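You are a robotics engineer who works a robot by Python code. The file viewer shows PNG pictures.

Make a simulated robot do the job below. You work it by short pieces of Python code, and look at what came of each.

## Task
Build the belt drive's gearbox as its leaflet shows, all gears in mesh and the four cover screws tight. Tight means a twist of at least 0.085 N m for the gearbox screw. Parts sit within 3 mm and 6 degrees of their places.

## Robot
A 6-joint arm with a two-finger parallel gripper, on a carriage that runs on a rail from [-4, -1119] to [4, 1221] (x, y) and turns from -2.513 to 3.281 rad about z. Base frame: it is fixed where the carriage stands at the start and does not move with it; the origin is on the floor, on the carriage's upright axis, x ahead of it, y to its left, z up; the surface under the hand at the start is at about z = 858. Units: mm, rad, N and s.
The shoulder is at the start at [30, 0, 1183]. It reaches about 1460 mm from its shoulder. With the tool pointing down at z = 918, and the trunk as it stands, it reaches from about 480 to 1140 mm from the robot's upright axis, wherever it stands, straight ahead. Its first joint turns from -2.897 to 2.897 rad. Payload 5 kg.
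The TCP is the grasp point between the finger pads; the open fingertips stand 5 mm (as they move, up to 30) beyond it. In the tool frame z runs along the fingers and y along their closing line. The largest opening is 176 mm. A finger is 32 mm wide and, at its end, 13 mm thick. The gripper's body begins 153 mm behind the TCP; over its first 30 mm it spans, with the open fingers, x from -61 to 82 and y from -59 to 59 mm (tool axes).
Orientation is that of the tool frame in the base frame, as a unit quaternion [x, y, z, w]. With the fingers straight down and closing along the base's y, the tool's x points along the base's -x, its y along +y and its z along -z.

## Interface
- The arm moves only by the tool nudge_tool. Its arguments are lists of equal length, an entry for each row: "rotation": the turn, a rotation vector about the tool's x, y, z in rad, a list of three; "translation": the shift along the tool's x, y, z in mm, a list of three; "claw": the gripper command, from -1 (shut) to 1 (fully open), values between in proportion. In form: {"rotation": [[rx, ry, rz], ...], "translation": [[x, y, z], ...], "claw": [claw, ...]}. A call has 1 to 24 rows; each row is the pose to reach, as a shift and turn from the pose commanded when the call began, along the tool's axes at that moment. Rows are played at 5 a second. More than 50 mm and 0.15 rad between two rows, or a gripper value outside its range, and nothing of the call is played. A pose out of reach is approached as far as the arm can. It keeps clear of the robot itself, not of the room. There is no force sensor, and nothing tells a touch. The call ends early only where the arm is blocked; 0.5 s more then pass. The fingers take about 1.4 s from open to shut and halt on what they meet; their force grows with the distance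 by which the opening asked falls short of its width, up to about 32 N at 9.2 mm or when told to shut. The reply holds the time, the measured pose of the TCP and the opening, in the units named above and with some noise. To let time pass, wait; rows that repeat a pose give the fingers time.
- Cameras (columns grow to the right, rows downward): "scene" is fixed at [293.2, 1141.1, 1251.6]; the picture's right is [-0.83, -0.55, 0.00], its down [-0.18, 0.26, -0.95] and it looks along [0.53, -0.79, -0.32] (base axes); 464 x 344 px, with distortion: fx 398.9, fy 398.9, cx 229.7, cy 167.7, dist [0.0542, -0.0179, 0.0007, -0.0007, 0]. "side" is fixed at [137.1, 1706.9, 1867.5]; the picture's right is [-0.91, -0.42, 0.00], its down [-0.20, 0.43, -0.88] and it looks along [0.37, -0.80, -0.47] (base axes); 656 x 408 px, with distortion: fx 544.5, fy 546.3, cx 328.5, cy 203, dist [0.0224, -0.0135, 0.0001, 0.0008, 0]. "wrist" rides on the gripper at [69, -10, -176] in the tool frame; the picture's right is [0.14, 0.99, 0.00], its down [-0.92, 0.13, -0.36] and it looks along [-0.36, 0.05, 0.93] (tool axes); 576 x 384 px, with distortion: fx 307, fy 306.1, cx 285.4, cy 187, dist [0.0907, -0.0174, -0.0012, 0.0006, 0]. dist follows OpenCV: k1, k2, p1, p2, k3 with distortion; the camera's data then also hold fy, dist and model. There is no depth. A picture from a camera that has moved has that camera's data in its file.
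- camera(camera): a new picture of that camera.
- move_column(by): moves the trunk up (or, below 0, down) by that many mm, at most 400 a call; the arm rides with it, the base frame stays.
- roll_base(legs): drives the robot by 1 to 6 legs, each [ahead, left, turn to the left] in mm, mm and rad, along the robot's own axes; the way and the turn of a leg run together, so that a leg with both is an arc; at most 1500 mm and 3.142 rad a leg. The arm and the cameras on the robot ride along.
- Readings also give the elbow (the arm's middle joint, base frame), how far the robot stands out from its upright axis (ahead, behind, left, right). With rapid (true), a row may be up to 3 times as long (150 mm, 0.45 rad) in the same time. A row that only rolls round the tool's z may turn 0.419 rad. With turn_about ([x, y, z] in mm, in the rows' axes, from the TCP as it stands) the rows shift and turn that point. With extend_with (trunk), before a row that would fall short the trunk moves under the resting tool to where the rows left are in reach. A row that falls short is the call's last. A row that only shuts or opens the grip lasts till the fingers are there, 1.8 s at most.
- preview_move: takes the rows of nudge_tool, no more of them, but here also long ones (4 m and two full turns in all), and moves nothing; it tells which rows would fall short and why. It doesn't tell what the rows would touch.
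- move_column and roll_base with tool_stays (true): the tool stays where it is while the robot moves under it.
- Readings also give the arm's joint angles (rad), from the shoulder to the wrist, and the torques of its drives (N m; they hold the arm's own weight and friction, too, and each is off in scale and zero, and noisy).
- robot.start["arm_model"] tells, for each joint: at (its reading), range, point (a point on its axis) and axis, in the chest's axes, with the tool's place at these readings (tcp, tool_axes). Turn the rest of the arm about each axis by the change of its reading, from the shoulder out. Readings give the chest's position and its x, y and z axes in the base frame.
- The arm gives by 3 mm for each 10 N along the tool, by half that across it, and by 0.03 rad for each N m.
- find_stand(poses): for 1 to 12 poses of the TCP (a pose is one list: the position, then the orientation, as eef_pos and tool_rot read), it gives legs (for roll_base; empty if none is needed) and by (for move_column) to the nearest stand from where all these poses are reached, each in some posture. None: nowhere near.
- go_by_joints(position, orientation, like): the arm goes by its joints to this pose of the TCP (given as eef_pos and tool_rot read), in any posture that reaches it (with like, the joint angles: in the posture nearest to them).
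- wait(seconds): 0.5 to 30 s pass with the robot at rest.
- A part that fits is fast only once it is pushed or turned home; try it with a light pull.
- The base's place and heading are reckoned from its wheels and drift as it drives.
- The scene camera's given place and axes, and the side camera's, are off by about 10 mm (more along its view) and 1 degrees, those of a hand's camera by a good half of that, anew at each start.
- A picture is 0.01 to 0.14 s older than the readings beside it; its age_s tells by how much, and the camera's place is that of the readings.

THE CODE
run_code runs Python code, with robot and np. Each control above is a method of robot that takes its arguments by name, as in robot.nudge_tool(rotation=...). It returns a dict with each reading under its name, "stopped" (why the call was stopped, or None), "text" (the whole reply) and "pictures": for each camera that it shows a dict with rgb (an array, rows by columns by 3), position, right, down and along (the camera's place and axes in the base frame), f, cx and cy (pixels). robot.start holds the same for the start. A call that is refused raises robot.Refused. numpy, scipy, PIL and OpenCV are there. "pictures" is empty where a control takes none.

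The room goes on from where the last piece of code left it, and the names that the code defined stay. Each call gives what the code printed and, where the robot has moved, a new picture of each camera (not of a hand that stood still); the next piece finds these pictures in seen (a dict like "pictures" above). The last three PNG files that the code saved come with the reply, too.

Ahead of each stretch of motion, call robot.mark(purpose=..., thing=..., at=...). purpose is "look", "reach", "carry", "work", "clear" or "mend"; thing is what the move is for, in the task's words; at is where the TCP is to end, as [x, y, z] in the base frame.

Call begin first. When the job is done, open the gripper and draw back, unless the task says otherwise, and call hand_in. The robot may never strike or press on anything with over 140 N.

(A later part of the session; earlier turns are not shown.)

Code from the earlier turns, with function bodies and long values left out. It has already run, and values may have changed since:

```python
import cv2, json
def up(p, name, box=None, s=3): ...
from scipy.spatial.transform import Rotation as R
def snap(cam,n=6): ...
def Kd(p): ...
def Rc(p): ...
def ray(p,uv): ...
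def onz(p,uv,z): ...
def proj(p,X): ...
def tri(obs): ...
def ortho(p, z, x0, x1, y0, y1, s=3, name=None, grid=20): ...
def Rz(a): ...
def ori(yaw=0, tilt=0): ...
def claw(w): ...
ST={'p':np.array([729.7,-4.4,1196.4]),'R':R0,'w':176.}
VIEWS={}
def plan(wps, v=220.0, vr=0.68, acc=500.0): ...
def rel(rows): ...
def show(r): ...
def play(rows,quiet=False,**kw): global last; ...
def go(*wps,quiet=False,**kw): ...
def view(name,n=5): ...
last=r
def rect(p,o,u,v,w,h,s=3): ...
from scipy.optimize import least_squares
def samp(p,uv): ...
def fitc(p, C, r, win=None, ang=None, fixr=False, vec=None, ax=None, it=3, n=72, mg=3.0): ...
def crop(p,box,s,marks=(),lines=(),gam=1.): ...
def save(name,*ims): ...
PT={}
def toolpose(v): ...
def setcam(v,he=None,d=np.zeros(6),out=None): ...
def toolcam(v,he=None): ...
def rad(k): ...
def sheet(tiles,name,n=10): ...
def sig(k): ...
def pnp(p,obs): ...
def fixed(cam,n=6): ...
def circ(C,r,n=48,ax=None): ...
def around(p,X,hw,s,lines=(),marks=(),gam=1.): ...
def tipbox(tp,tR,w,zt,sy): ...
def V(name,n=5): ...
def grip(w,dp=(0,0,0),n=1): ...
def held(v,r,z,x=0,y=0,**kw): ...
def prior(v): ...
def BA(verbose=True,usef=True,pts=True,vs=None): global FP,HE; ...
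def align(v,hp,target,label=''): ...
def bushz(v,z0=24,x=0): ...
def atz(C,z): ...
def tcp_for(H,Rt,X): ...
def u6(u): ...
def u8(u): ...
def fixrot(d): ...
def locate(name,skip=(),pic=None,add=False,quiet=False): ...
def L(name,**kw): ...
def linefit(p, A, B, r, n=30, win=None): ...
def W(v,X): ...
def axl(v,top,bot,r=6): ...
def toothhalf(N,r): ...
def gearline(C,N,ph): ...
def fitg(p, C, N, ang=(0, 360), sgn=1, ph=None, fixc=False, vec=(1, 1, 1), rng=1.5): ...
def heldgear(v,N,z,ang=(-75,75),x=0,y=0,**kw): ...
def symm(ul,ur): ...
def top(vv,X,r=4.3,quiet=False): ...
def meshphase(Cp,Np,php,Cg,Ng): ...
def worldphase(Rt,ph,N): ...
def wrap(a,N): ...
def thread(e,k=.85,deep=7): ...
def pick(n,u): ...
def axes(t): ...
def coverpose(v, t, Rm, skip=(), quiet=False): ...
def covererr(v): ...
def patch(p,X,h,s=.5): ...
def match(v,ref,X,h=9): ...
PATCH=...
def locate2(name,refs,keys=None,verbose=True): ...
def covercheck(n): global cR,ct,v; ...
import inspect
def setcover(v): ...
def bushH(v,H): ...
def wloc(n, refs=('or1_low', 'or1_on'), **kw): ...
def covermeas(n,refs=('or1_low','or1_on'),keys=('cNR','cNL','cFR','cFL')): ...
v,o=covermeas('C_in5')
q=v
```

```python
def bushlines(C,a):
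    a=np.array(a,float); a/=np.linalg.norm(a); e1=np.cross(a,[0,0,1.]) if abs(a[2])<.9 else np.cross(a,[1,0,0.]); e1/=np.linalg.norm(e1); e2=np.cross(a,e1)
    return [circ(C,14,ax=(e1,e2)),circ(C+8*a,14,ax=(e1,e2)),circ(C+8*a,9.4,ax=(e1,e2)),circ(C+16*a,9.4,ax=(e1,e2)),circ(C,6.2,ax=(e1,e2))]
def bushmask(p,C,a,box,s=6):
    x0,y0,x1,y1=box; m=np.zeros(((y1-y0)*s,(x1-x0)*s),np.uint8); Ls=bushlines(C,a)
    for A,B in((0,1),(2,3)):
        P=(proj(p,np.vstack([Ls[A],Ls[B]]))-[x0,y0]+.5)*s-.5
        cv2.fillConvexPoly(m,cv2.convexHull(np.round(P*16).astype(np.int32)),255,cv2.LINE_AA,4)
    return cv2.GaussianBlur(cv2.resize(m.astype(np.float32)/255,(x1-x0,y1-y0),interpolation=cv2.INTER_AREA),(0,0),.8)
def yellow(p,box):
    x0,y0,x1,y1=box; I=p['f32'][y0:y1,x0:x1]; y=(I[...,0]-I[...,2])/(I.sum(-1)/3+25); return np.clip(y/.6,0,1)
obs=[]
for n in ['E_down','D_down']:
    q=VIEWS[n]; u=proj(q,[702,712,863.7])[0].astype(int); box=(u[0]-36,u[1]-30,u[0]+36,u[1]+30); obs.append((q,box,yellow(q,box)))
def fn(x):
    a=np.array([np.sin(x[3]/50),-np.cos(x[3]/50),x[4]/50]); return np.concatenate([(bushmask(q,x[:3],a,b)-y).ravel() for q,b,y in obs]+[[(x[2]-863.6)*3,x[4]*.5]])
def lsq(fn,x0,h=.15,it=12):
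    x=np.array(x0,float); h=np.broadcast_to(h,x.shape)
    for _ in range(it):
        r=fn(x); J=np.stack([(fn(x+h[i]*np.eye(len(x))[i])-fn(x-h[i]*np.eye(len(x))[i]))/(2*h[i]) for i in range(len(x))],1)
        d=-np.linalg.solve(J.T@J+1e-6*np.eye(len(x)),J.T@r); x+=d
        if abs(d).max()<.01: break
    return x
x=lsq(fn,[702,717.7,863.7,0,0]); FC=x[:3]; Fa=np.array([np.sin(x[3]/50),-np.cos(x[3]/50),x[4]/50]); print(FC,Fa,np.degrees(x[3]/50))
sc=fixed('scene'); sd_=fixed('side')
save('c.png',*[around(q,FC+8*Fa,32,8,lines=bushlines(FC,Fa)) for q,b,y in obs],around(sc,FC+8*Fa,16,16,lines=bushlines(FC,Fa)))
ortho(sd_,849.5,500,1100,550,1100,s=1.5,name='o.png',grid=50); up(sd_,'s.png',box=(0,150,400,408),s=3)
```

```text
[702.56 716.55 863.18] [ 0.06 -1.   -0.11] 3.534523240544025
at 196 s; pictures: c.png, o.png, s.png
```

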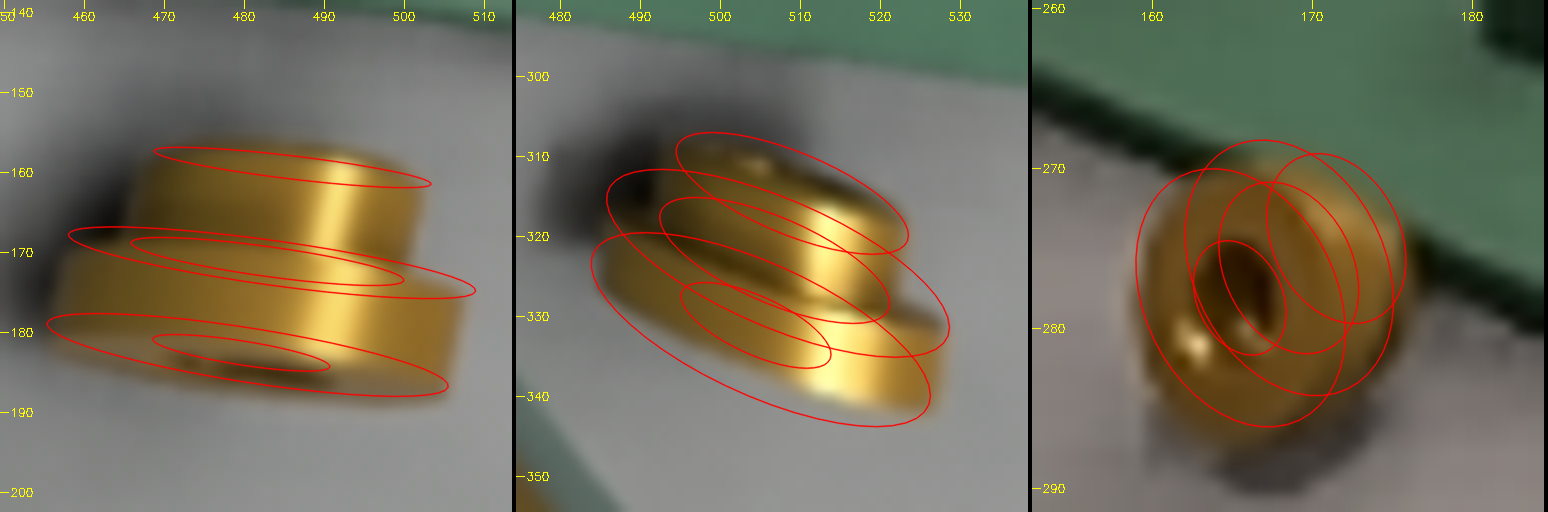

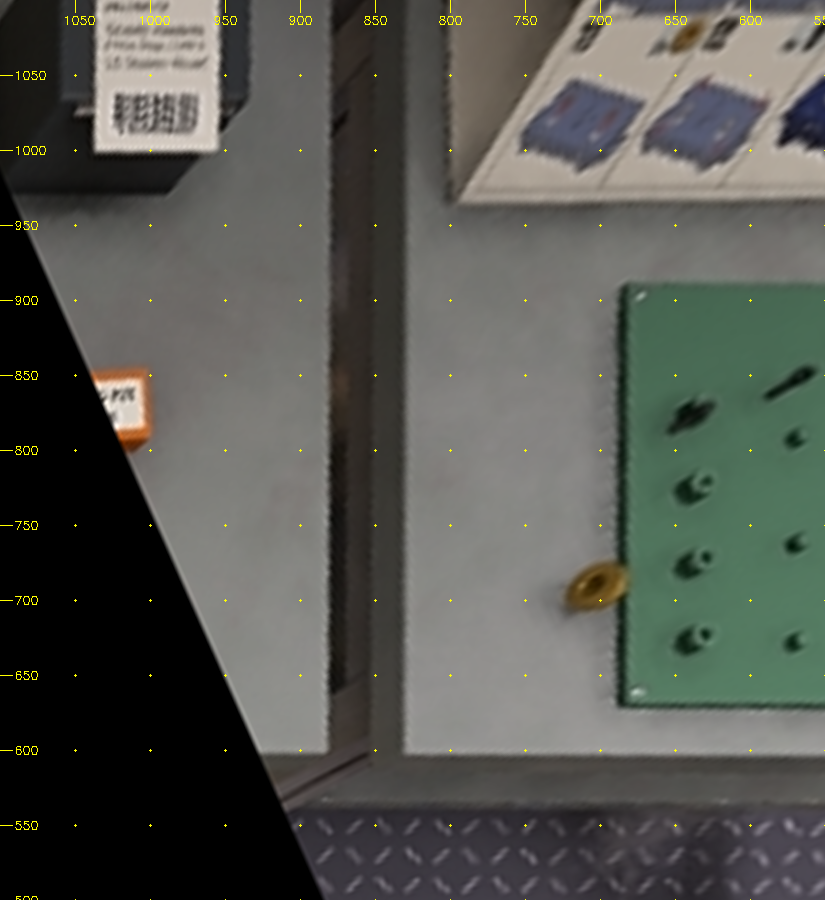

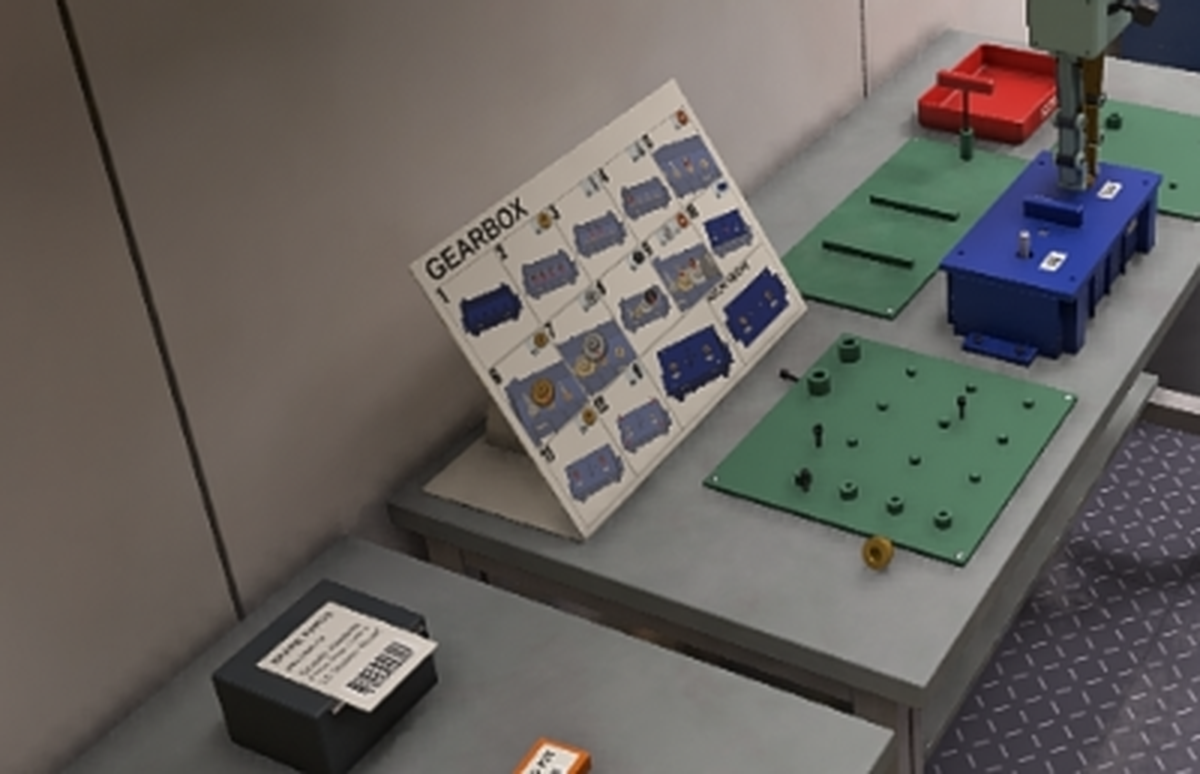

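```python
FC=np.array([702.,717.7,863.6]); Fa=np.array([0,-1.,0])
Rp=ori(90,-50); Hc=np.array([-5.5,0,24.]); pp=tcp_for(Hc,Rp,FC+4*Fa); print(pp,Rp.apply([0,0,1]),Rp.apply([1,0,0]))
for c in ([-16,0,30],[16,0,30],[-17,0,0],[-61,0,-153]): print(c,pp+Rp.apply(c))
Rq=ori(90,40); pq=tcp_for(Hc,Rq,[736.2,300.3,957]); print(pq,Rq.apply([0,0,1]))
for c in ([-16,0,30],[16,0,30],[17,0,0],[82,0,-153],[69,-10,-176]): print(c,pq+Rq.apply(c))
def prev(ps):
    r=robot.preview_move(**rel(ps)); print(r['text'])
prev([(np.array([741,127,1025.]),ori(0),40),(np.array([720,450,1050.]),ori(60,-20),40),(pp+[0,10,25],Rp,40),(pp,Rp,40),(pp+[0,0,100],Rp,14),(pq+[0,30,50],Rq,14),(pq,Rq,14)])
am=robot.start['arm_model']; print(am)
```

```text
[702.   728.55 883.24] [-0.   -0.77 -0.64] [-0.   -0.64  0.77]
[-16, 0, 30] [702.   715.85 851.7 ]
[16, 0, 30] [702.   695.28 876.21]
[-17, 0, 0] [702.   739.48 870.22]
[-61, 0, -153] [702.   884.96 934.86]
[736.2  280.66 971.85] [ 0.    0.64 -0.77]
[-16, 0, 30] [736.2  312.2  959.15]
[16, 0, 30] [736.2  287.69 938.58]
[17, 0, 0] [736.2  267.64 960.92]
[82, 0, -153] [ 736.2   119.5  1036.35]
[69, -10, -176] [ 746.2   114.67 1062.32]
every row is in reach
{'at': [0.00681, 0.3934, 0.0, 1.79664, 0.0, 0.95173, -0.00681], 'range': [[-2.86234, 2.86234], [-1.46608, 2.05949], [0.0, 0.0], [0.03491, 2.56563], [-2.86234, 2.86234], [-2.00713, 2.00713], [-3.00197, 3.00197]], 'point': [[30.0, 0.0, -178.0], [30.0, 0.0, 0.0], [104.7, -0.5, 180.0], [320.6, -2.0, 582.7], [469.3, -3.0, 532.0], [729.7, -4.7, 346.4], [729.7, -4.7, 276.4]], 'axis': [[0.0, 0.0, -1.0], [0.0067, 1.0, 0.0], [0.0, 0.0, 0.0], [0.0067, 1.0, 0.0], [0.8144, -0.0055, -0.5803], [0.0067, 1.0, 0.0], [0.0, 0.0, -1.0]], 'slides': [False, False, False, False, False, False, False], 'tcp': [729.7, -4.7, 13.4], 'tool_axes':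 [[-1.0, -0.0001, 0.0], [-0.0001, 1.0, 0.0], [0.0, 0.0, -1.0]]}
at 196 s; pictures: scene, wrist, side
```

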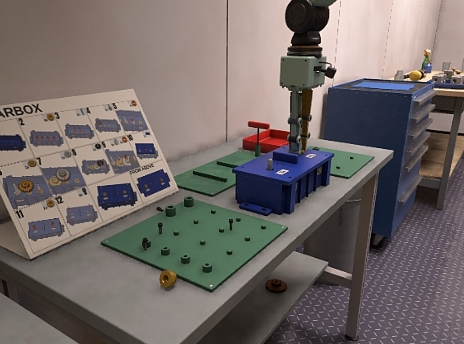

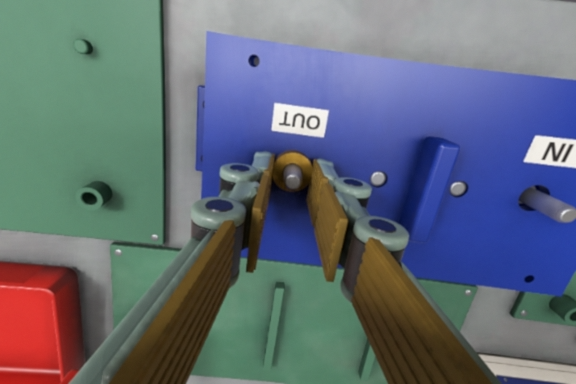

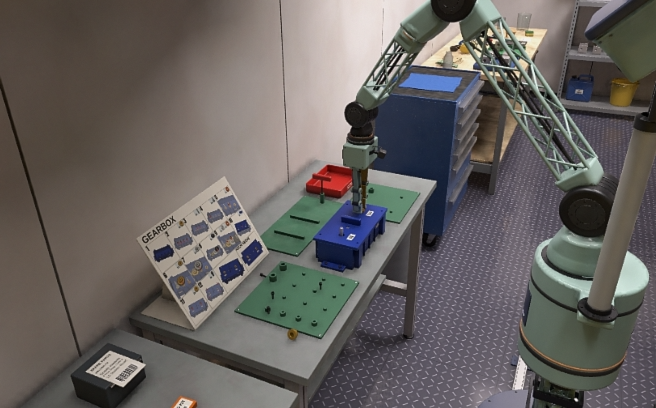

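```python
AMa=np.array(am['at']); AMp=np.array(am['point']); AMx=np.array(am['axis']); AMr=np.array(am['range'])
def chest(r=None):
    r=r or last; return np.array(r['chest position']),np.array(r['chest axes']).T
def fk(q,ch=None):
    c,Cm=ch or chest(); p=np.array(am['tcp'],float); M=np.array(am['tool_axes']).T
    for i in range(6,-1,-1):
        if i==2: continue
        Q=R.from_rotvec(AMx[i]/np.linalg.norm(AMx[i])*(q[i]-AMa[i])).as_matrix(); p=AMp[i]+Q@(p-AMp[i]); M=Q@M
    return c+Cm@p,R.from_matrix(Cm@M)
def ik(p,Rt,q0):
    idx=[0,1,3,4,5,6]; q=np.array(q0,float); ch=chest()
    def f(x):
        q[idx]=x; a,b=fk(q,ch); return np.r_[a-p,300*(b*Rt.inv()).as_rotvec()]
    s=least_squares(f,np.array(q0,float)[idx]); q[idx]=s.x; return q,np.linalg.norm(s.fun)
def jpath(rows,every=2,q=None):
    q=np.array(last['joint angles']) if q is None else q; out=[]
    for p,Rt,w in rows:
        q,e=ik(p,Rt,q); out.append(q.copy())
    out=np.array(out); 
    for i in list(range(0,len(out),every))+[len(out)-1]: print(i,rows[i][0].round(0),out[i][[0,1,3,4,5,6]])
    print('max step',abs(np.diff(out,axis=0)).max(0)[[0,1,3,4,5,6]]); return out
print(fk(last['joint angles'])[0],last['eef_pos'])
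rows=plan([dict(p=[741.5,128,1030],R=ori(0),w=40,r=35),dict(p=[715,620,1010],R=ori(80,-42),r=120),dict(p=pp+[0,8,30],R=Rp,w=44)])
qq=jpath(rows)
sv=dict(ST); ST.update(p=pp,R=Rp)
rows2=plan([dict(p=pp+[0,-5,70],R=Rp,r=40),dict(p=pq+[0,70,45],R=ori(90,30),r=50),dict(p=pq+[0,0,25],R=Rq)]); ST.update(sv)
q2=jpath(rows2,q=qq[-1])
```

```text
[742.07 126.65 971.3 ] [741.9, 126.6, 970.4]
0 [742. 126. 982.] [ 0.19  0.64  1.91  0.    0.59 -0.18]
2 [ 740.  152. 1029.] [ 0.14  0.58  1.88 -0.05  0.7  -0.16]
4 [ 736.  234. 1026.] [-0.02  0.61  1.85 -0.17  0.81 -0.13]
6 [ 731.  316. 1022.] [-0.18  0.66  1.78 -0.26  0.94 -0.15]
8 [ 727.  398. 1019.] [-0.33  0.72  1.7  -0.32  1.07 -0.2 ]
10 [ 723.  480. 1016.] [-0.46  0.79  1.59 -0.37  1.21 -0.29]
12 [ 718.  562. 1012.] [-0.59  0.87  1.47 -0.42  1.36 -0.41]
14 [713. 637. 989.] [-0.7   0.97  1.34 -0.47  1.46 -0.51]
16 [706. 703. 941.] [-0.78  1.09  1.22 -0.52  1.53 -0.52]
18 [702. 737. 913.] [-0.82  1.16  1.13 -0.54  1.57 -0.53]
18 [702. 737. 913.] [-0.82  1.16  1.13 -0.54  1.57 -0.53]
max step [0.08 0.06 0.07 0.07 0.07 0.07]
0 [702. 728. 896.] [-0.82  1.17  1.15 -0.55  1.54 -0.52]
2 [703. 708. 953.] [-0.8   1.06  1.24 -0.53  1.51 -0.54]
4 [710. 640. 967.] [-0.69  0.88  1.52 -0.46  1.17 -0.6 ]
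6 [716. 571. 979.] [-0.54  0.74  1.73 -0.34  0.87 -0.78]
8 [722. 501. 991.] [-0.35  0.64  1.87 -0.06  0.65 -1.16]
10 [ 729.  432. 1003.] [-0.14  0.6   1.95  0.4   0.6  -1.75]
12 [ 735.  361. 1013.] [ 0.08  0.63  1.96  0.75  0.75 -2.25]
14 [ 736.  293. 1000.] [ 0.24  0.7   1.93  0.87  0.91 -2.49]
15 [736. 281. 997.] [ 0.27  0.72  1.92  0.88  0.94 -2.52]
max step [0.11 0.1  0.14 0.24 0.17 0.31]
at 196 s; pictures: none, as the robot has not moved
```

```python
robot.mark(purpose='clear',thing='bushing',at=[741.3,127.5,1035])
grip(42,dp=(-.5,1.8,.5))
v,o=covermeas('C_free')
robot.mark(purpose='reach',thing='bushing',at=pp.tolist())
go(dict(p=[741.3,127.5,1035],R=ori(0),r=30),dict(p=[715,620,1010],R=ori(80,-42),r=120),dict(p=pp+[0,5,22],R=Rp,w=44))
v=L('F_hover',pic='w.png')
save('c.png',around(v,FC+8*Fa,40,10,lines=bushlines(FC,Fa)))
```

```text
t 197.0 pos [742.2, 126.1, 970.5] err [ 0.73 -0.64  0.65] mrad [-4. -6. -2.] w 42.1 tq [1.37, -60.49, 2.0, -11.75, 0.2, 0.11, -0.02] 
C_free {'q2': (2, [0.0, -0.0]), 'q3': (2, [-0.0, -0.1]), 'q4': (2, [-0.3, -0.0]), 'q6': (1, [0.2, 0.0])} 
  tool [741.52 126.82 970.13] tool-cmd [0.05 0.09 0.28] mrad [-3.75 -4.84 -1.68] sd [0.19 0.29 0.25 0.87 1.11 0.69]
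cNR - boss [ 0.24 -0.46] 3.37 0.07 72
cFL - boss [-0.93 -0.18] 3.22 0.04 72
t 201.3 pos [701.7, 732.9, 903.8] err [-0.3  -0.65 -1.44] mrad [-5. -0.  3.] w 43.1 tq [1.81, -83.25, 2.1, -13.93, -1.04, 2.5, 0.04] 
F_hover loc {'s1': [0.2, 0.0], 's2': [-0.1, 0.0], 's3': [-0.1, -0.0]} 
  tool [702.7  734.08 904.1 ] tool-cmd [ 0.7   0.54 -1.14] mrad [-5.2  -0.04  3.33] sd [0.15 0.31 0.35]
at 201 s; pictures: scene, wrist, side, w.png, c.png
```

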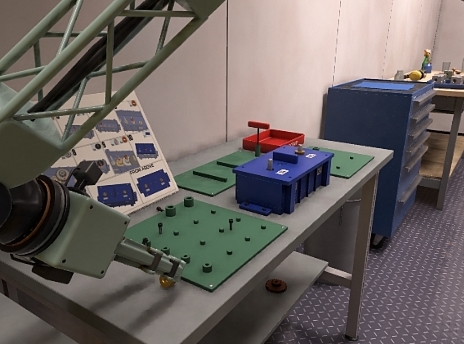

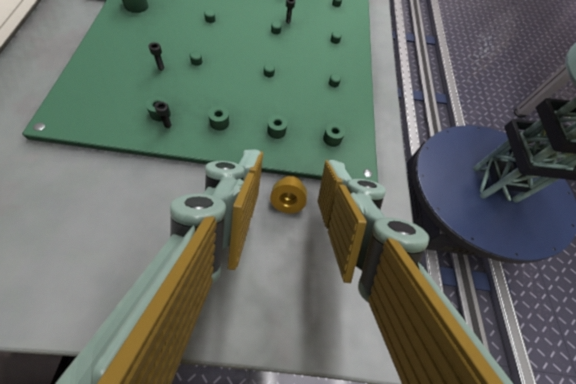

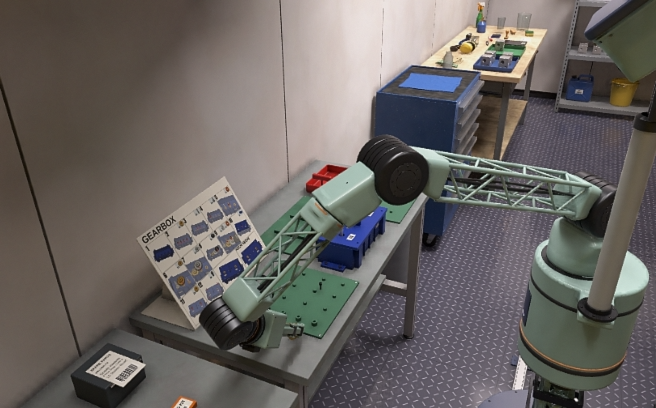

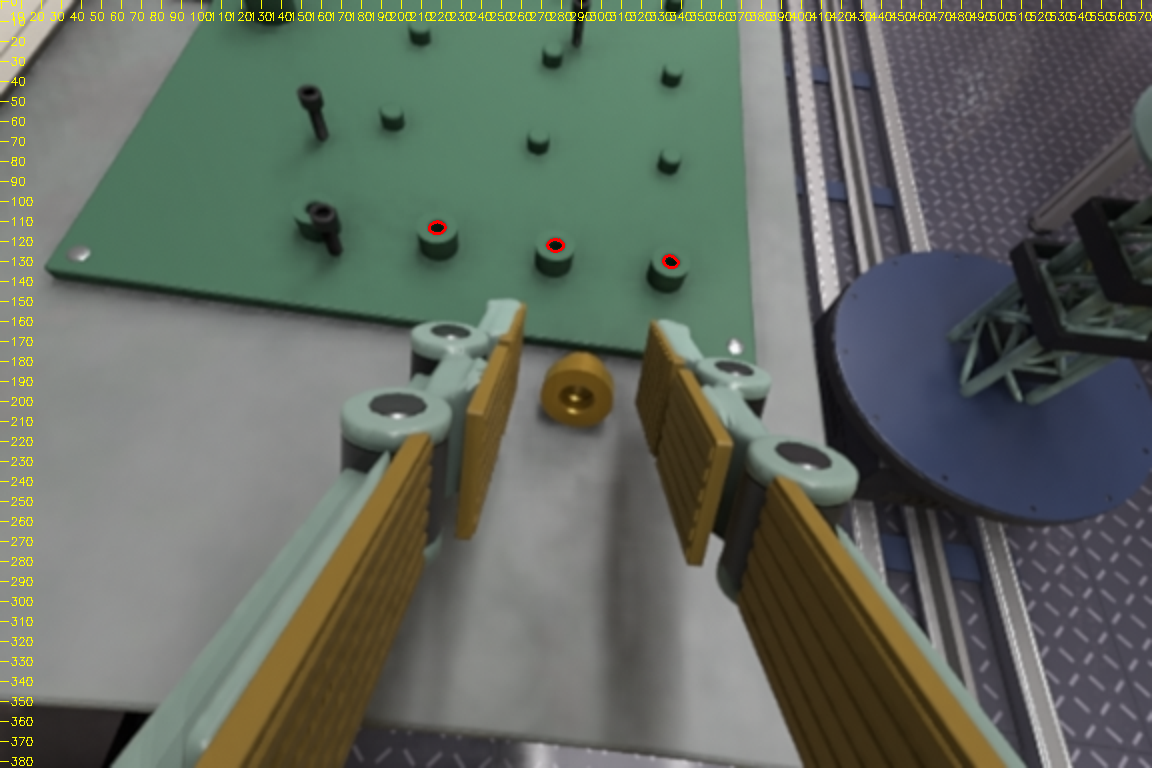

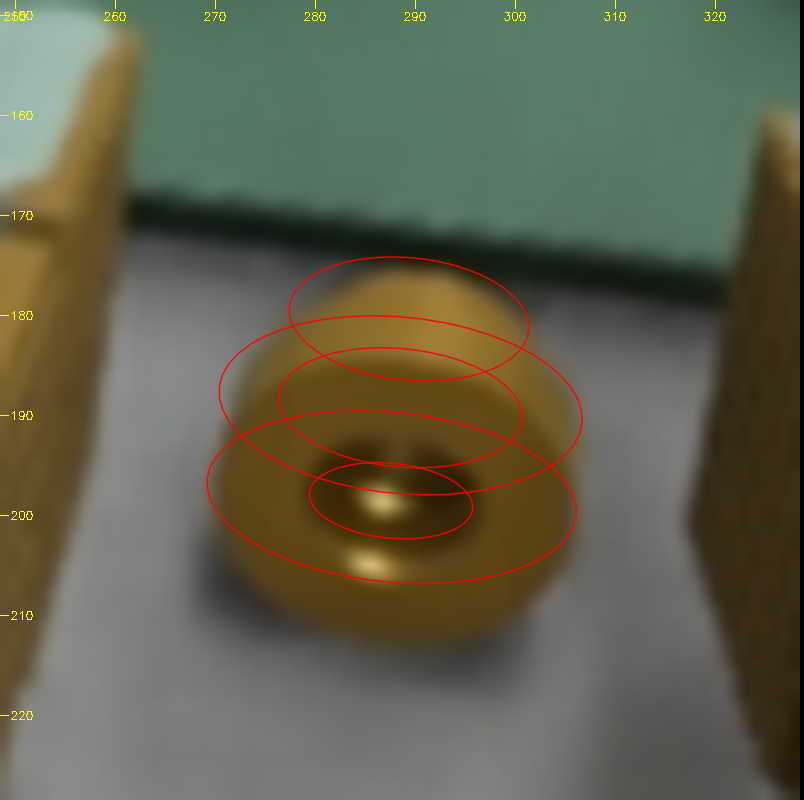

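```python
obs=[]
for n in ['E_down','D_down','F_hover']:
    q=VIEWS[n]; u=proj(q,[702,712,863.7])[0].astype(int); box=(u[0]-36,u[1]-30,u[0]+36,u[1]+30) if n!='F_hover' else (266,168,312,222); obs.append((q,box,yellow(q,box)))
def axis_(x): return np.array([np.sin(x[3]/50)*np.cos(x[4]/50),-np.cos(x[3]/50)*np.cos(x[4]/50),-np.sin(x[4]/50)])
def fn(x): return np.concatenate([(bushmask(q,x[:3],axis_(x),b)-y).ravel() for q,b,y in obs])
x=lsq(fn,[702,716,865,0,22],it=25); FC=x[:3]; Fa=axis_(x); print(FC,Fa,np.degrees(x[3:]/50))
print([l[:,2].min().round(1) for l in bushlines(FC,Fa)])
save('c.png',*[around(q,FC+8*Fa,32,8,lines=bushlines(FC,Fa)) for q,b,y in obs])
```

```text
[702.07 717.47 863.27] [-0.09 -0.92 -0.37] [-5.74 21.69]
[np.float64(850.3), np.float64(847.3), np.float64(851.6), np.float64(848.6), np.float64(857.5)]
at 201 s; pictures: c.png
```

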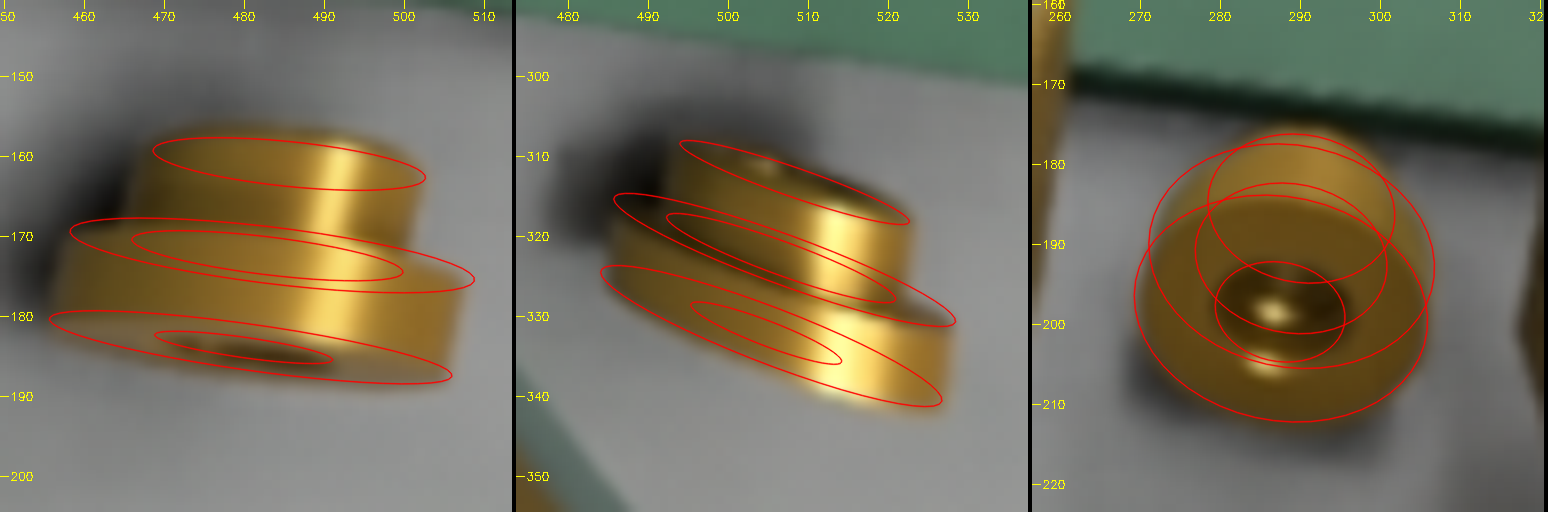

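```python
def frame(a):
    a=np.array(a,float); a/=np.linalg.norm(a); e1=np.cross(a,[0,0,1.]) if abs(a[2])<.9 else np.cross(a,[1,0,0.]); e1/=np.linalg.norm(e1); return e1,np.cross(a,e1)
def bushl2(C,a,tf=8,L=16,rb=9.4):
    ax=frame(a); return [circ(C,14,ax=ax),circ(C+tf*a,14,ax=ax),circ(C+tf*a,rb,ax=ax),circ(C+L*a,rb,ax=ax),circ(C,6.2,ax=ax)]
def mask2(p,Ls,box,s=6,pairs=((0,1),(2,3))):
    x0,y0,x1,y1=box; m=np.zeros(((y1-y0)*s,(x1-x0)*s),np.uint8)
    for A,B in pairs:
        P=(proj(p,np.vstack([Ls[A],Ls[B]]))-[x0,y0]+.5)*s-.5
        cv2.fillConvexPoly(m,cv2.convexHull(np.round(P*16).astype(np.int32)),255,cv2.LINE_AA,4)
    return cv2.GaussianBlur(cv2.resize(m.astype(np.float32)/255,(x1-x0,y1-y0),interpolation=cv2.INTER_AREA),(0,0),.8)
def fn(x):
    out=[]
    for i,(q,b,y) in enumerate(obs):
        off=np.array([x[8+2*i],x[9+2*i],0]) if i<2 else 0
        out.append((mask2(q,bushl2(x[:3]+off,axis_(x),x[5],x[6],x[7]),b)-y).ravel())
    return np.concatenate(out+[x[8:12]*.7])
x=lsq(fn,[702,717,865,-5,22,8,16,9.4,0,0,0,0],it=30); print(x,np.degrees(x[3:5]/50)); FC=x[:3]; Fa=axis_(x)
print([l[:,2].min().round(1) for l in bushl2(FC,Fa,*x[5:8])])
save('c.png',*[around(q,FC+8*Fa,30,9,lines=bushl2(FC+(np.array([x[8+2*i],x[9+2*i],0]) if i<2 else 0),Fa,*x[5:8])) for i,(q,b,y) in enumerate(obs)])
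save('d.png',*[around(q,FC+8*Fa,30,9,gam=.7) for i,(q,b,y) in enumerate(obs)])
```

```text
[701.81 717.75 862.99  -5.1   19.37   7.6   17.06   9.91   0.44  -0.04  -0.59   0.97] [-5.84 22.2 ]
[np.float64(850.0), np.float64(847.2), np.float64(850.9), np.float64(847.4), np.float64(857.2)]
at 201 s; pictures: c.png, d.png
```

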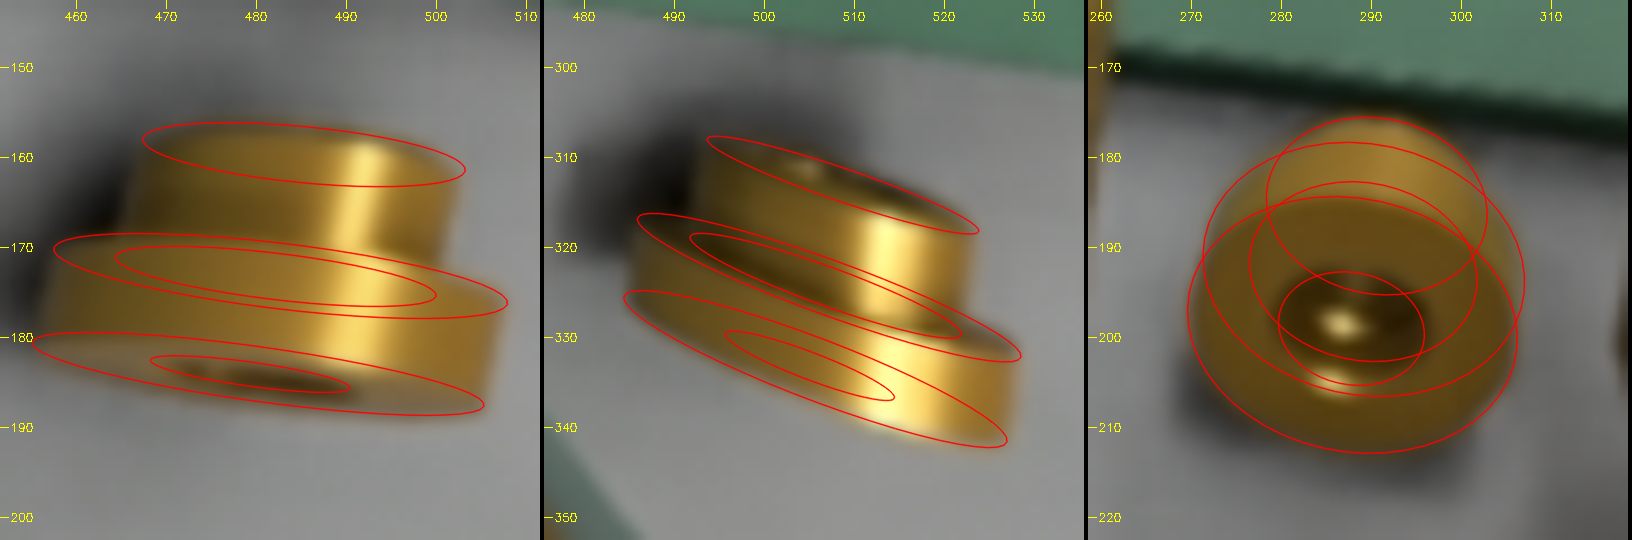

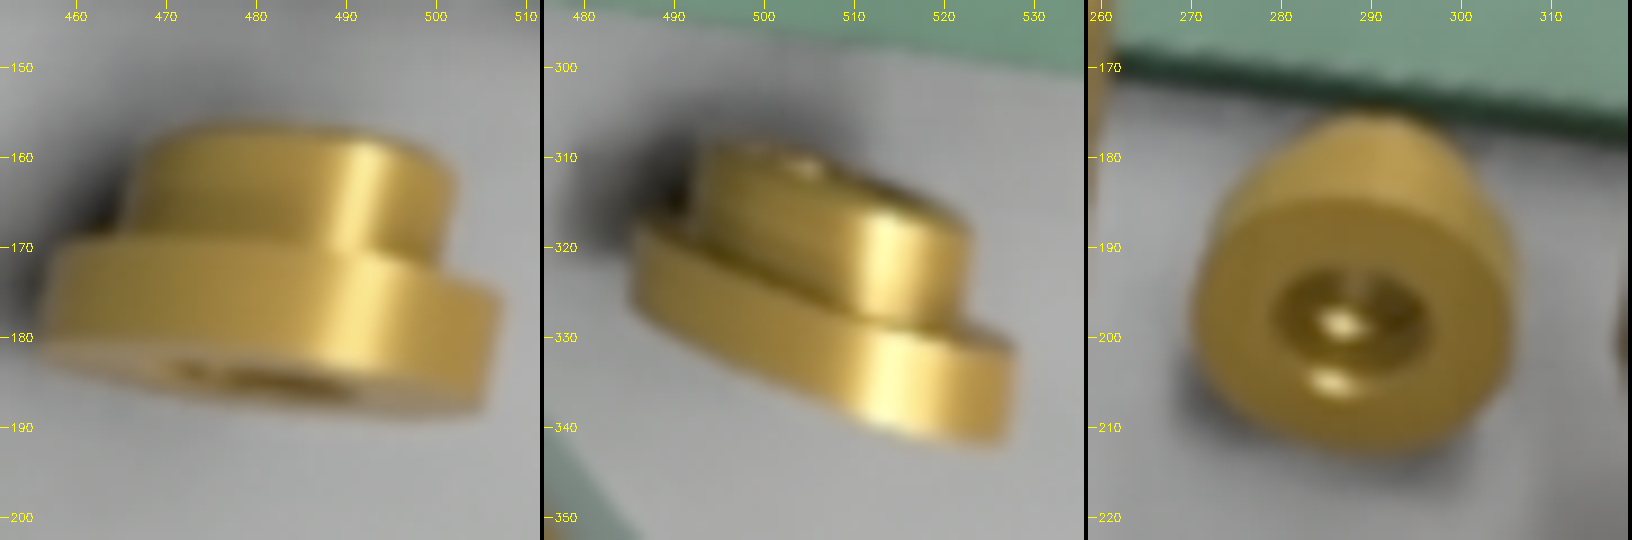

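```python
v=VIEWS['F_hover']; d=v['position']-FC; FC2=FC+d*(864.3-FC[2])/d[2]; print(FC2)
Rp=ori(84.2,-65); Hf=np.array([-5.5,0,24.]); pp=tcp_for(Hf,Rp,FC2); print(pp,Rp.apply([0,0,1]),Fa)
for c in ([-16,0,30],[16,0,30],[-19,0,0],[-61,0,-153],[-75,0,-333]): print(c,pp+Rp.apply(c))
rows=plan([dict(p=pp+[0,1,1.5],R=Rp,w=43)],v=90,vr=.35); jpath(rows)
robot.mark(purpose='reach',thing='bushing',at=pp.tolist())
play(rows)
v=L('F_down',pic='w.png')
print('bushing in tool',(FC2-v['tp'])@v['tR'],Fa@v['tR'],'Q',W(v,[-16,0,30]))
save('c.png',around(v,FC2+8*Fa,45,9,lines=bushl2(FC2,Fa,7.6,17,9.7)))
```

```text
[701.9  718.42 864.3 ]
[703.87 737.75 879.43] [-0.09 -0.9  -0.42] [-0.09 -0.92 -0.38]
[-16, 0, 30] [701.8  717.43 852.25]
[16, 0, 30] [700.43 703.97 881.25]
[-19, 0, 0] [704.68 745.74 862.21]
[-61, 0, -153] [720.48 901.35 888.8 ]
[-75, 0, -333] [ 737.57 1069.54  952.19]
0 [702. 734. 901.] [-0.83  1.2   1.09 -0.55  1.62 -0.52]
2 [703. 737. 890.] [-0.83  1.29  0.95 -0.57  1.78 -0.52]
4 [704. 739. 881.] [-0.83  1.38  0.82 -0.6   1.92 -0.53]
4 [704. 739. 881.] [-0.83  1.38  0.82 -0.6   1.92 -0.53]
max step [0.   0.05 0.08 0.02 0.08 0.01]
t 202.8 pos [704.7, 737.7, 880.8] err [ 0.83 -1.05 -0.13] mrad [-0.  3. -3.] w 43.1 tq [2.06, -86.72, 2.17, -14.21, -1.15, 2.83, -0.02] 
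F_down loc {'s1': [0.1, -0.0], 's2': [-0.1, 0.1], 's3': [-0.2, 0.1], 's4': [0.1, -0.1]} 
  tool [704.45 738.8  879.86] tool-cmd [ 0.58  0.05 -1.07] mrad [ 0.55  1.67 -2.83] sd [0.14 0.27 0.21]
bushing in tool [-5.41  0.39 25.19] [ 0.05 -0.    1.  ] Q [702.28 718.5  852.67]
at 203 s; pictures: scene, wrist, side, w.png, c.png
```

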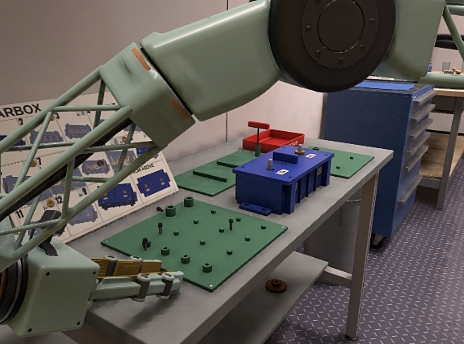

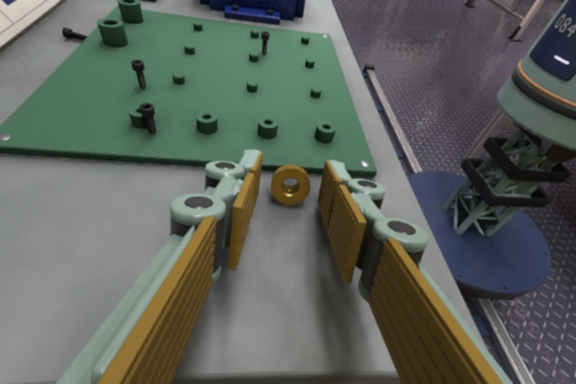

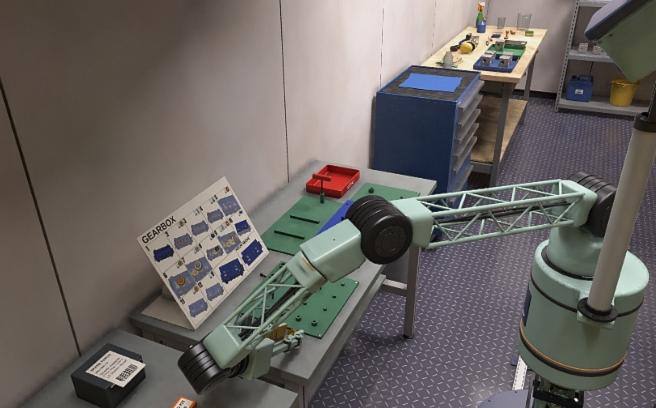

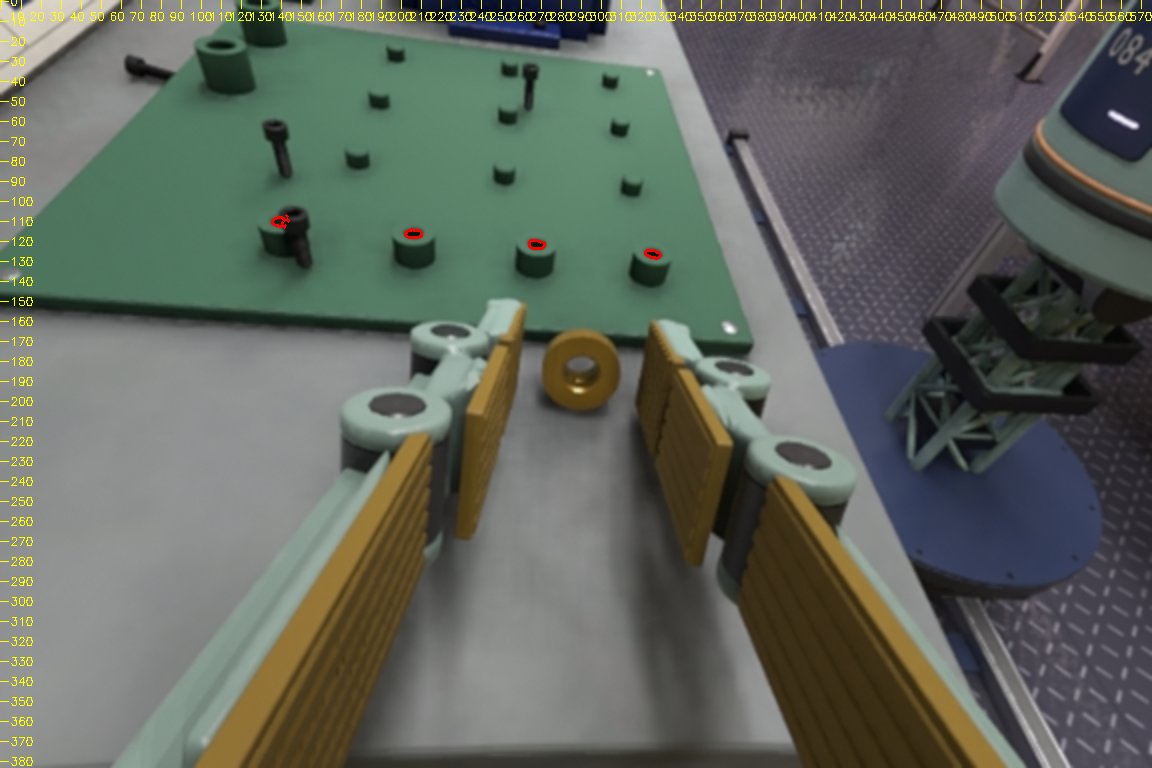

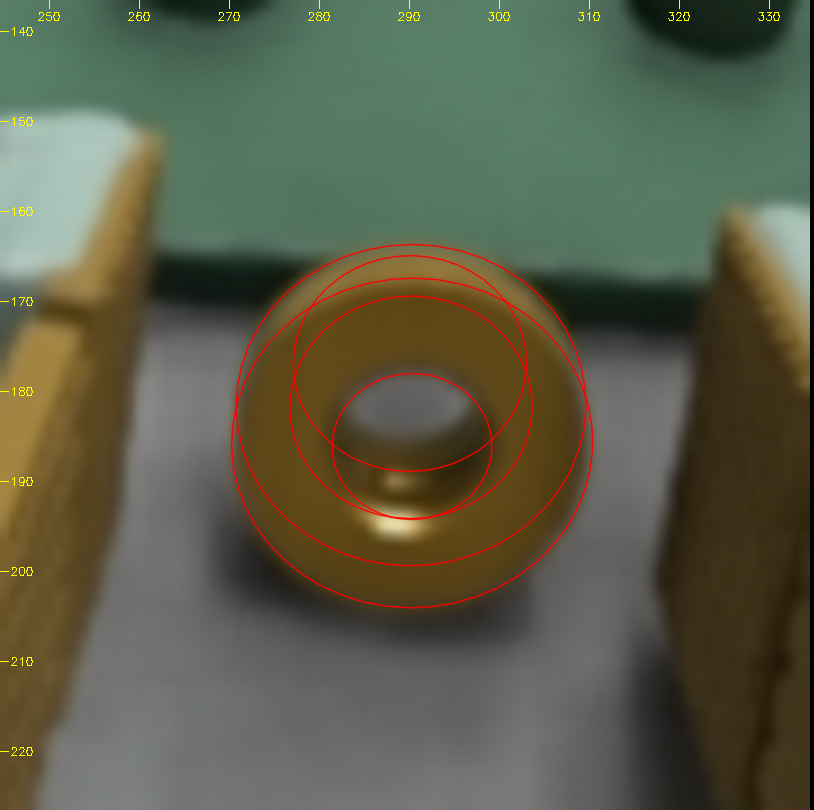

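```python
grip(14,dp=ST['R'].apply([0,0,1.5]))
v=L('F_held'); tc=toolcam(v)
save('c.png',around(tc,[-5.4,0,24],32,12,lines=bushl2(np.array([-5.4,0,24]),np.array([.05,0,1]),7.6,17,9.7)))
Rq=ori(0,2.5); pq=tcp_for([-4.6,0,40.5],Rq,[736.15,300.35,969.5]); print(pq)
rows=plan([dict(p=ST['p']+[0,0,60],R=ori(84,-60),r=35),dict(p=[725,480,1030],R=ori(35,-18),r=110),dict(p=pq+[0,1,14],R=Rq,r=12),dict(p=pq+[0,1,0],v=60)]); jpath(rows,3)
```

```text
t 203.5 pos [704.0, 737.1, 879.0] err [ 0.27 -0.3  -1.29] mrad [-1.  1. -2.] w 27.8 tq [2.57, -86.39, 2.49, -14.92, -1.09, 2.88, 0.02] 
F_held loc {'s2': [-0.0, 0.2], 's3': [-0.4, 0.0], 's4': [0.2, -0.1]} 
  tool [704.51 737.25 878.45] tool-cmd [ 0.78 -0.15 -1.85] mrad [-0.43  1.47 -2.65] sd [0.15 0.37 0.27]
[ 729.79  300.35 1009.76]
0 [704. 737. 894.] [-0.83  1.35  0.85 -0.59  1.9  -0.53]
3 [708. 687. 958.] [-0.74  1.14  1.09 -0.46  1.71 -0.4 ]
6 [716. 595. 990.] [-0.58  0.94  1.36 -0.3   1.44 -0.25]
9 [ 723.  502. 1018.] [-0.39  0.76  1.58 -0.14  1.16 -0.2 ]
12 [ 727.  405. 1027.] [-0.23  0.63  1.79 -0.06  0.88 -0.08]
15 [ 730.  311. 1024.] [-0.08  0.55  1.96 -0.01  0.6   0.06]
17 [ 730.  301. 1010.] [-0.06  0.57  1.99 -0.01  0.55  0.07]
max step [0.07 0.08 0.1  0.06 0.1  0.08]
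at 204 s; pictures: scene, wrist, side, c.png
```

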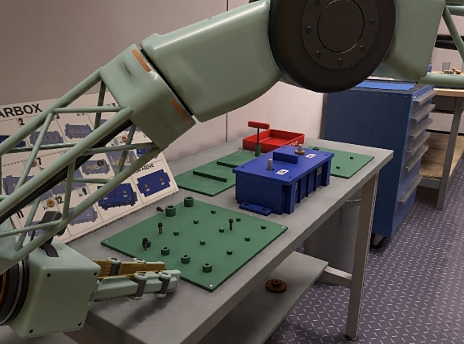

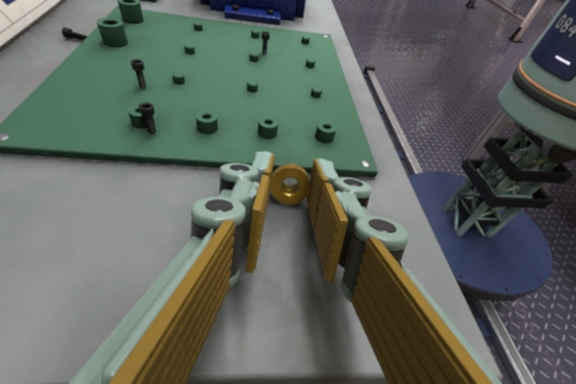

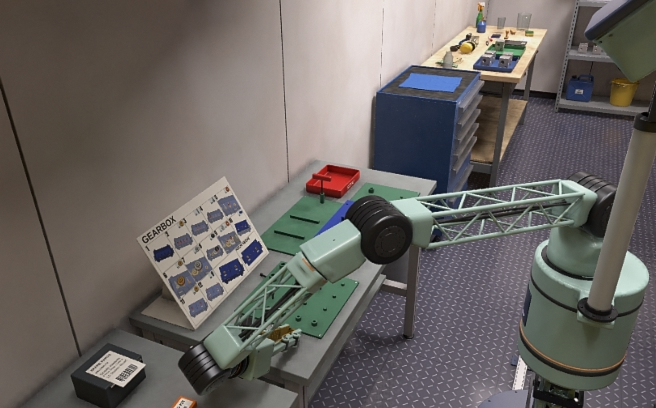

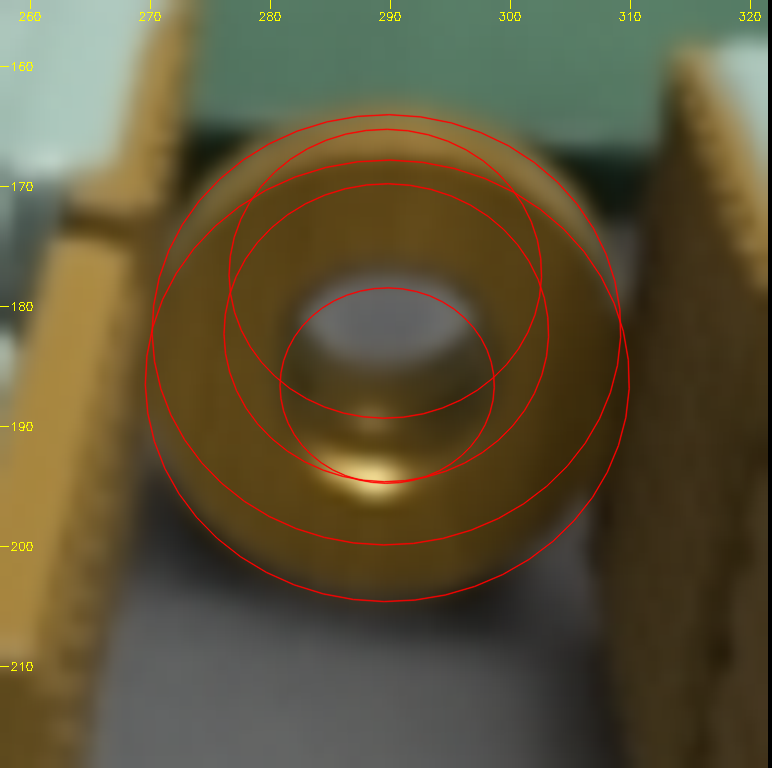

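```python
robot.mark(purpose='carry',thing='bushing',at=pq.tolist())
play(rows)
view('F_low')
v,o=covermeas('F_low')
tc=toolcam(v)
g=fitc(tc,[-5,0,24],14,vec=[1,0,-1],ang=[(-55,55),(125,235)]); print(g['C'],g['r'],g['mad'])
save('c.png',around(tc,[-5.4,0,24],32,12,lines=bushl2(g['C'],np.array([.044,0,1]),7.6,16,9.4)),around(tc,[-5.4,0,24],32,12,gam=.7))
```

```text
t 207.6 pos [730.3, 302.5, 1010.5] err [0.51 1.15 0.74] mrad [-6. -2. -0.] w 27.8 tq [2.11, -55.36, 2.6, -13.04, 0.22, 0.01, -0.04] 
F_low {'q11': (2, [-0.7, -0.2])} 
  tool [ 729.65  301.92 1009.82] tool-cmd [-0.14  0.57  0.06] mrad [-4.43 -1.46 -1.21] sd [0.3  0.35 0.47 1.11 1.12 1.05]
cNL - boss [-0.74 -0.12] 3.24 0.02 72
cFR - boss [ 1.03 -0.63] 3.18 0.05 72
cFL - boss [-0.42  0.15] 3.14 0.03 72
[-4.73 -0.12 24.  ] 13.639607311504477 0.06519866922265205
at 208 s; pictures: scene, wrist, side, c.png
```

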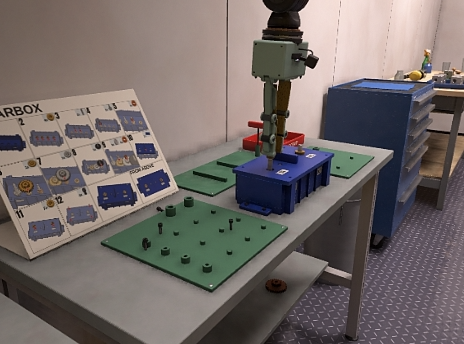

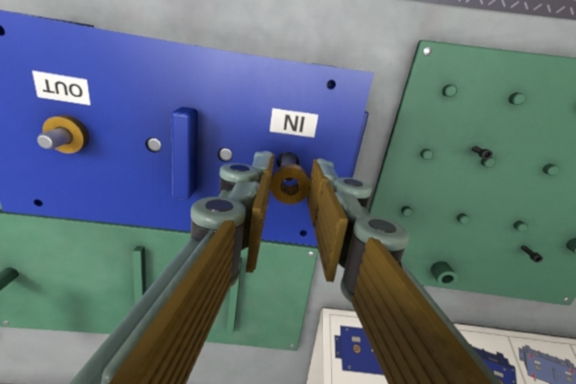

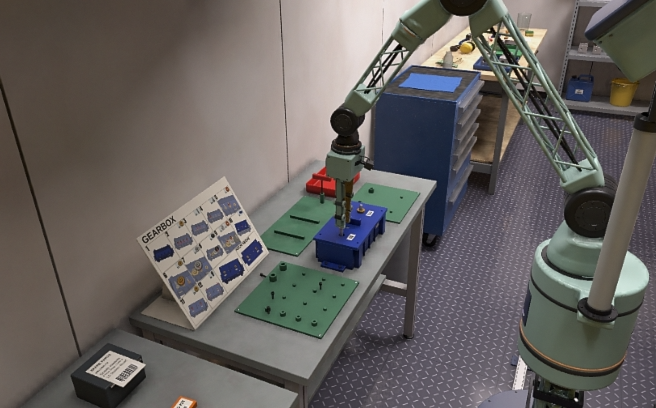

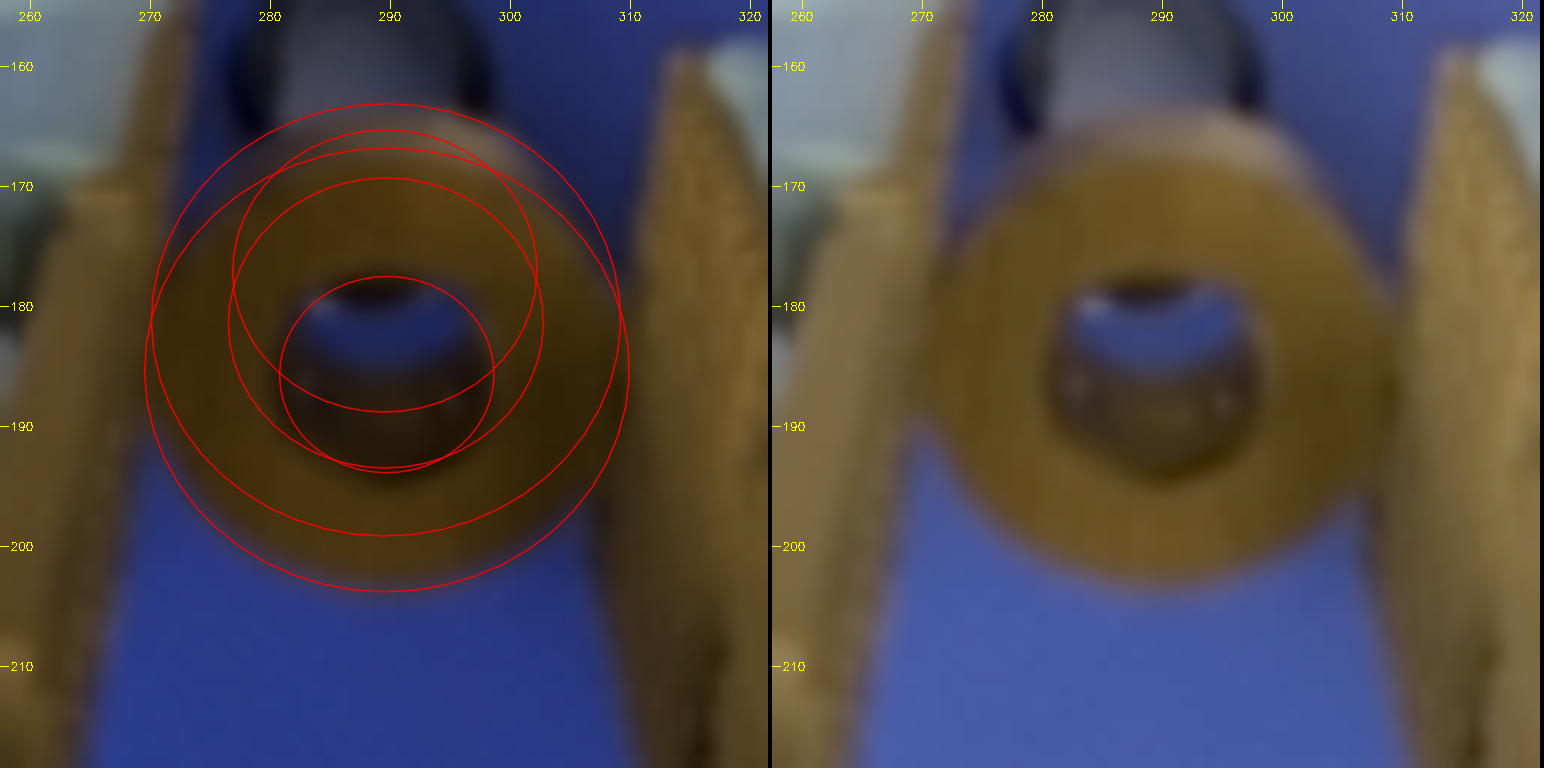

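```python
for n,q in VIEWS.items():
    if 'tp' in q:
        yaw=np.degrees((R.from_matrix(q['tR'])*ori(0).inv()).as_rotvec()[2])
        print(n,q['tp'].round(0),round(yaw),len(q['ob']),end=' | ')
print(); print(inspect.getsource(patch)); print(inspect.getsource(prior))
up(VIEWS['F_low'],'w.png',s=2)
```

```text
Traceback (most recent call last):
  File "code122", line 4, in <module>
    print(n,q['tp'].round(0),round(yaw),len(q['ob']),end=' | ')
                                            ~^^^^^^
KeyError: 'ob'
at 208 s; pictures: none, as the robot has not moved
```

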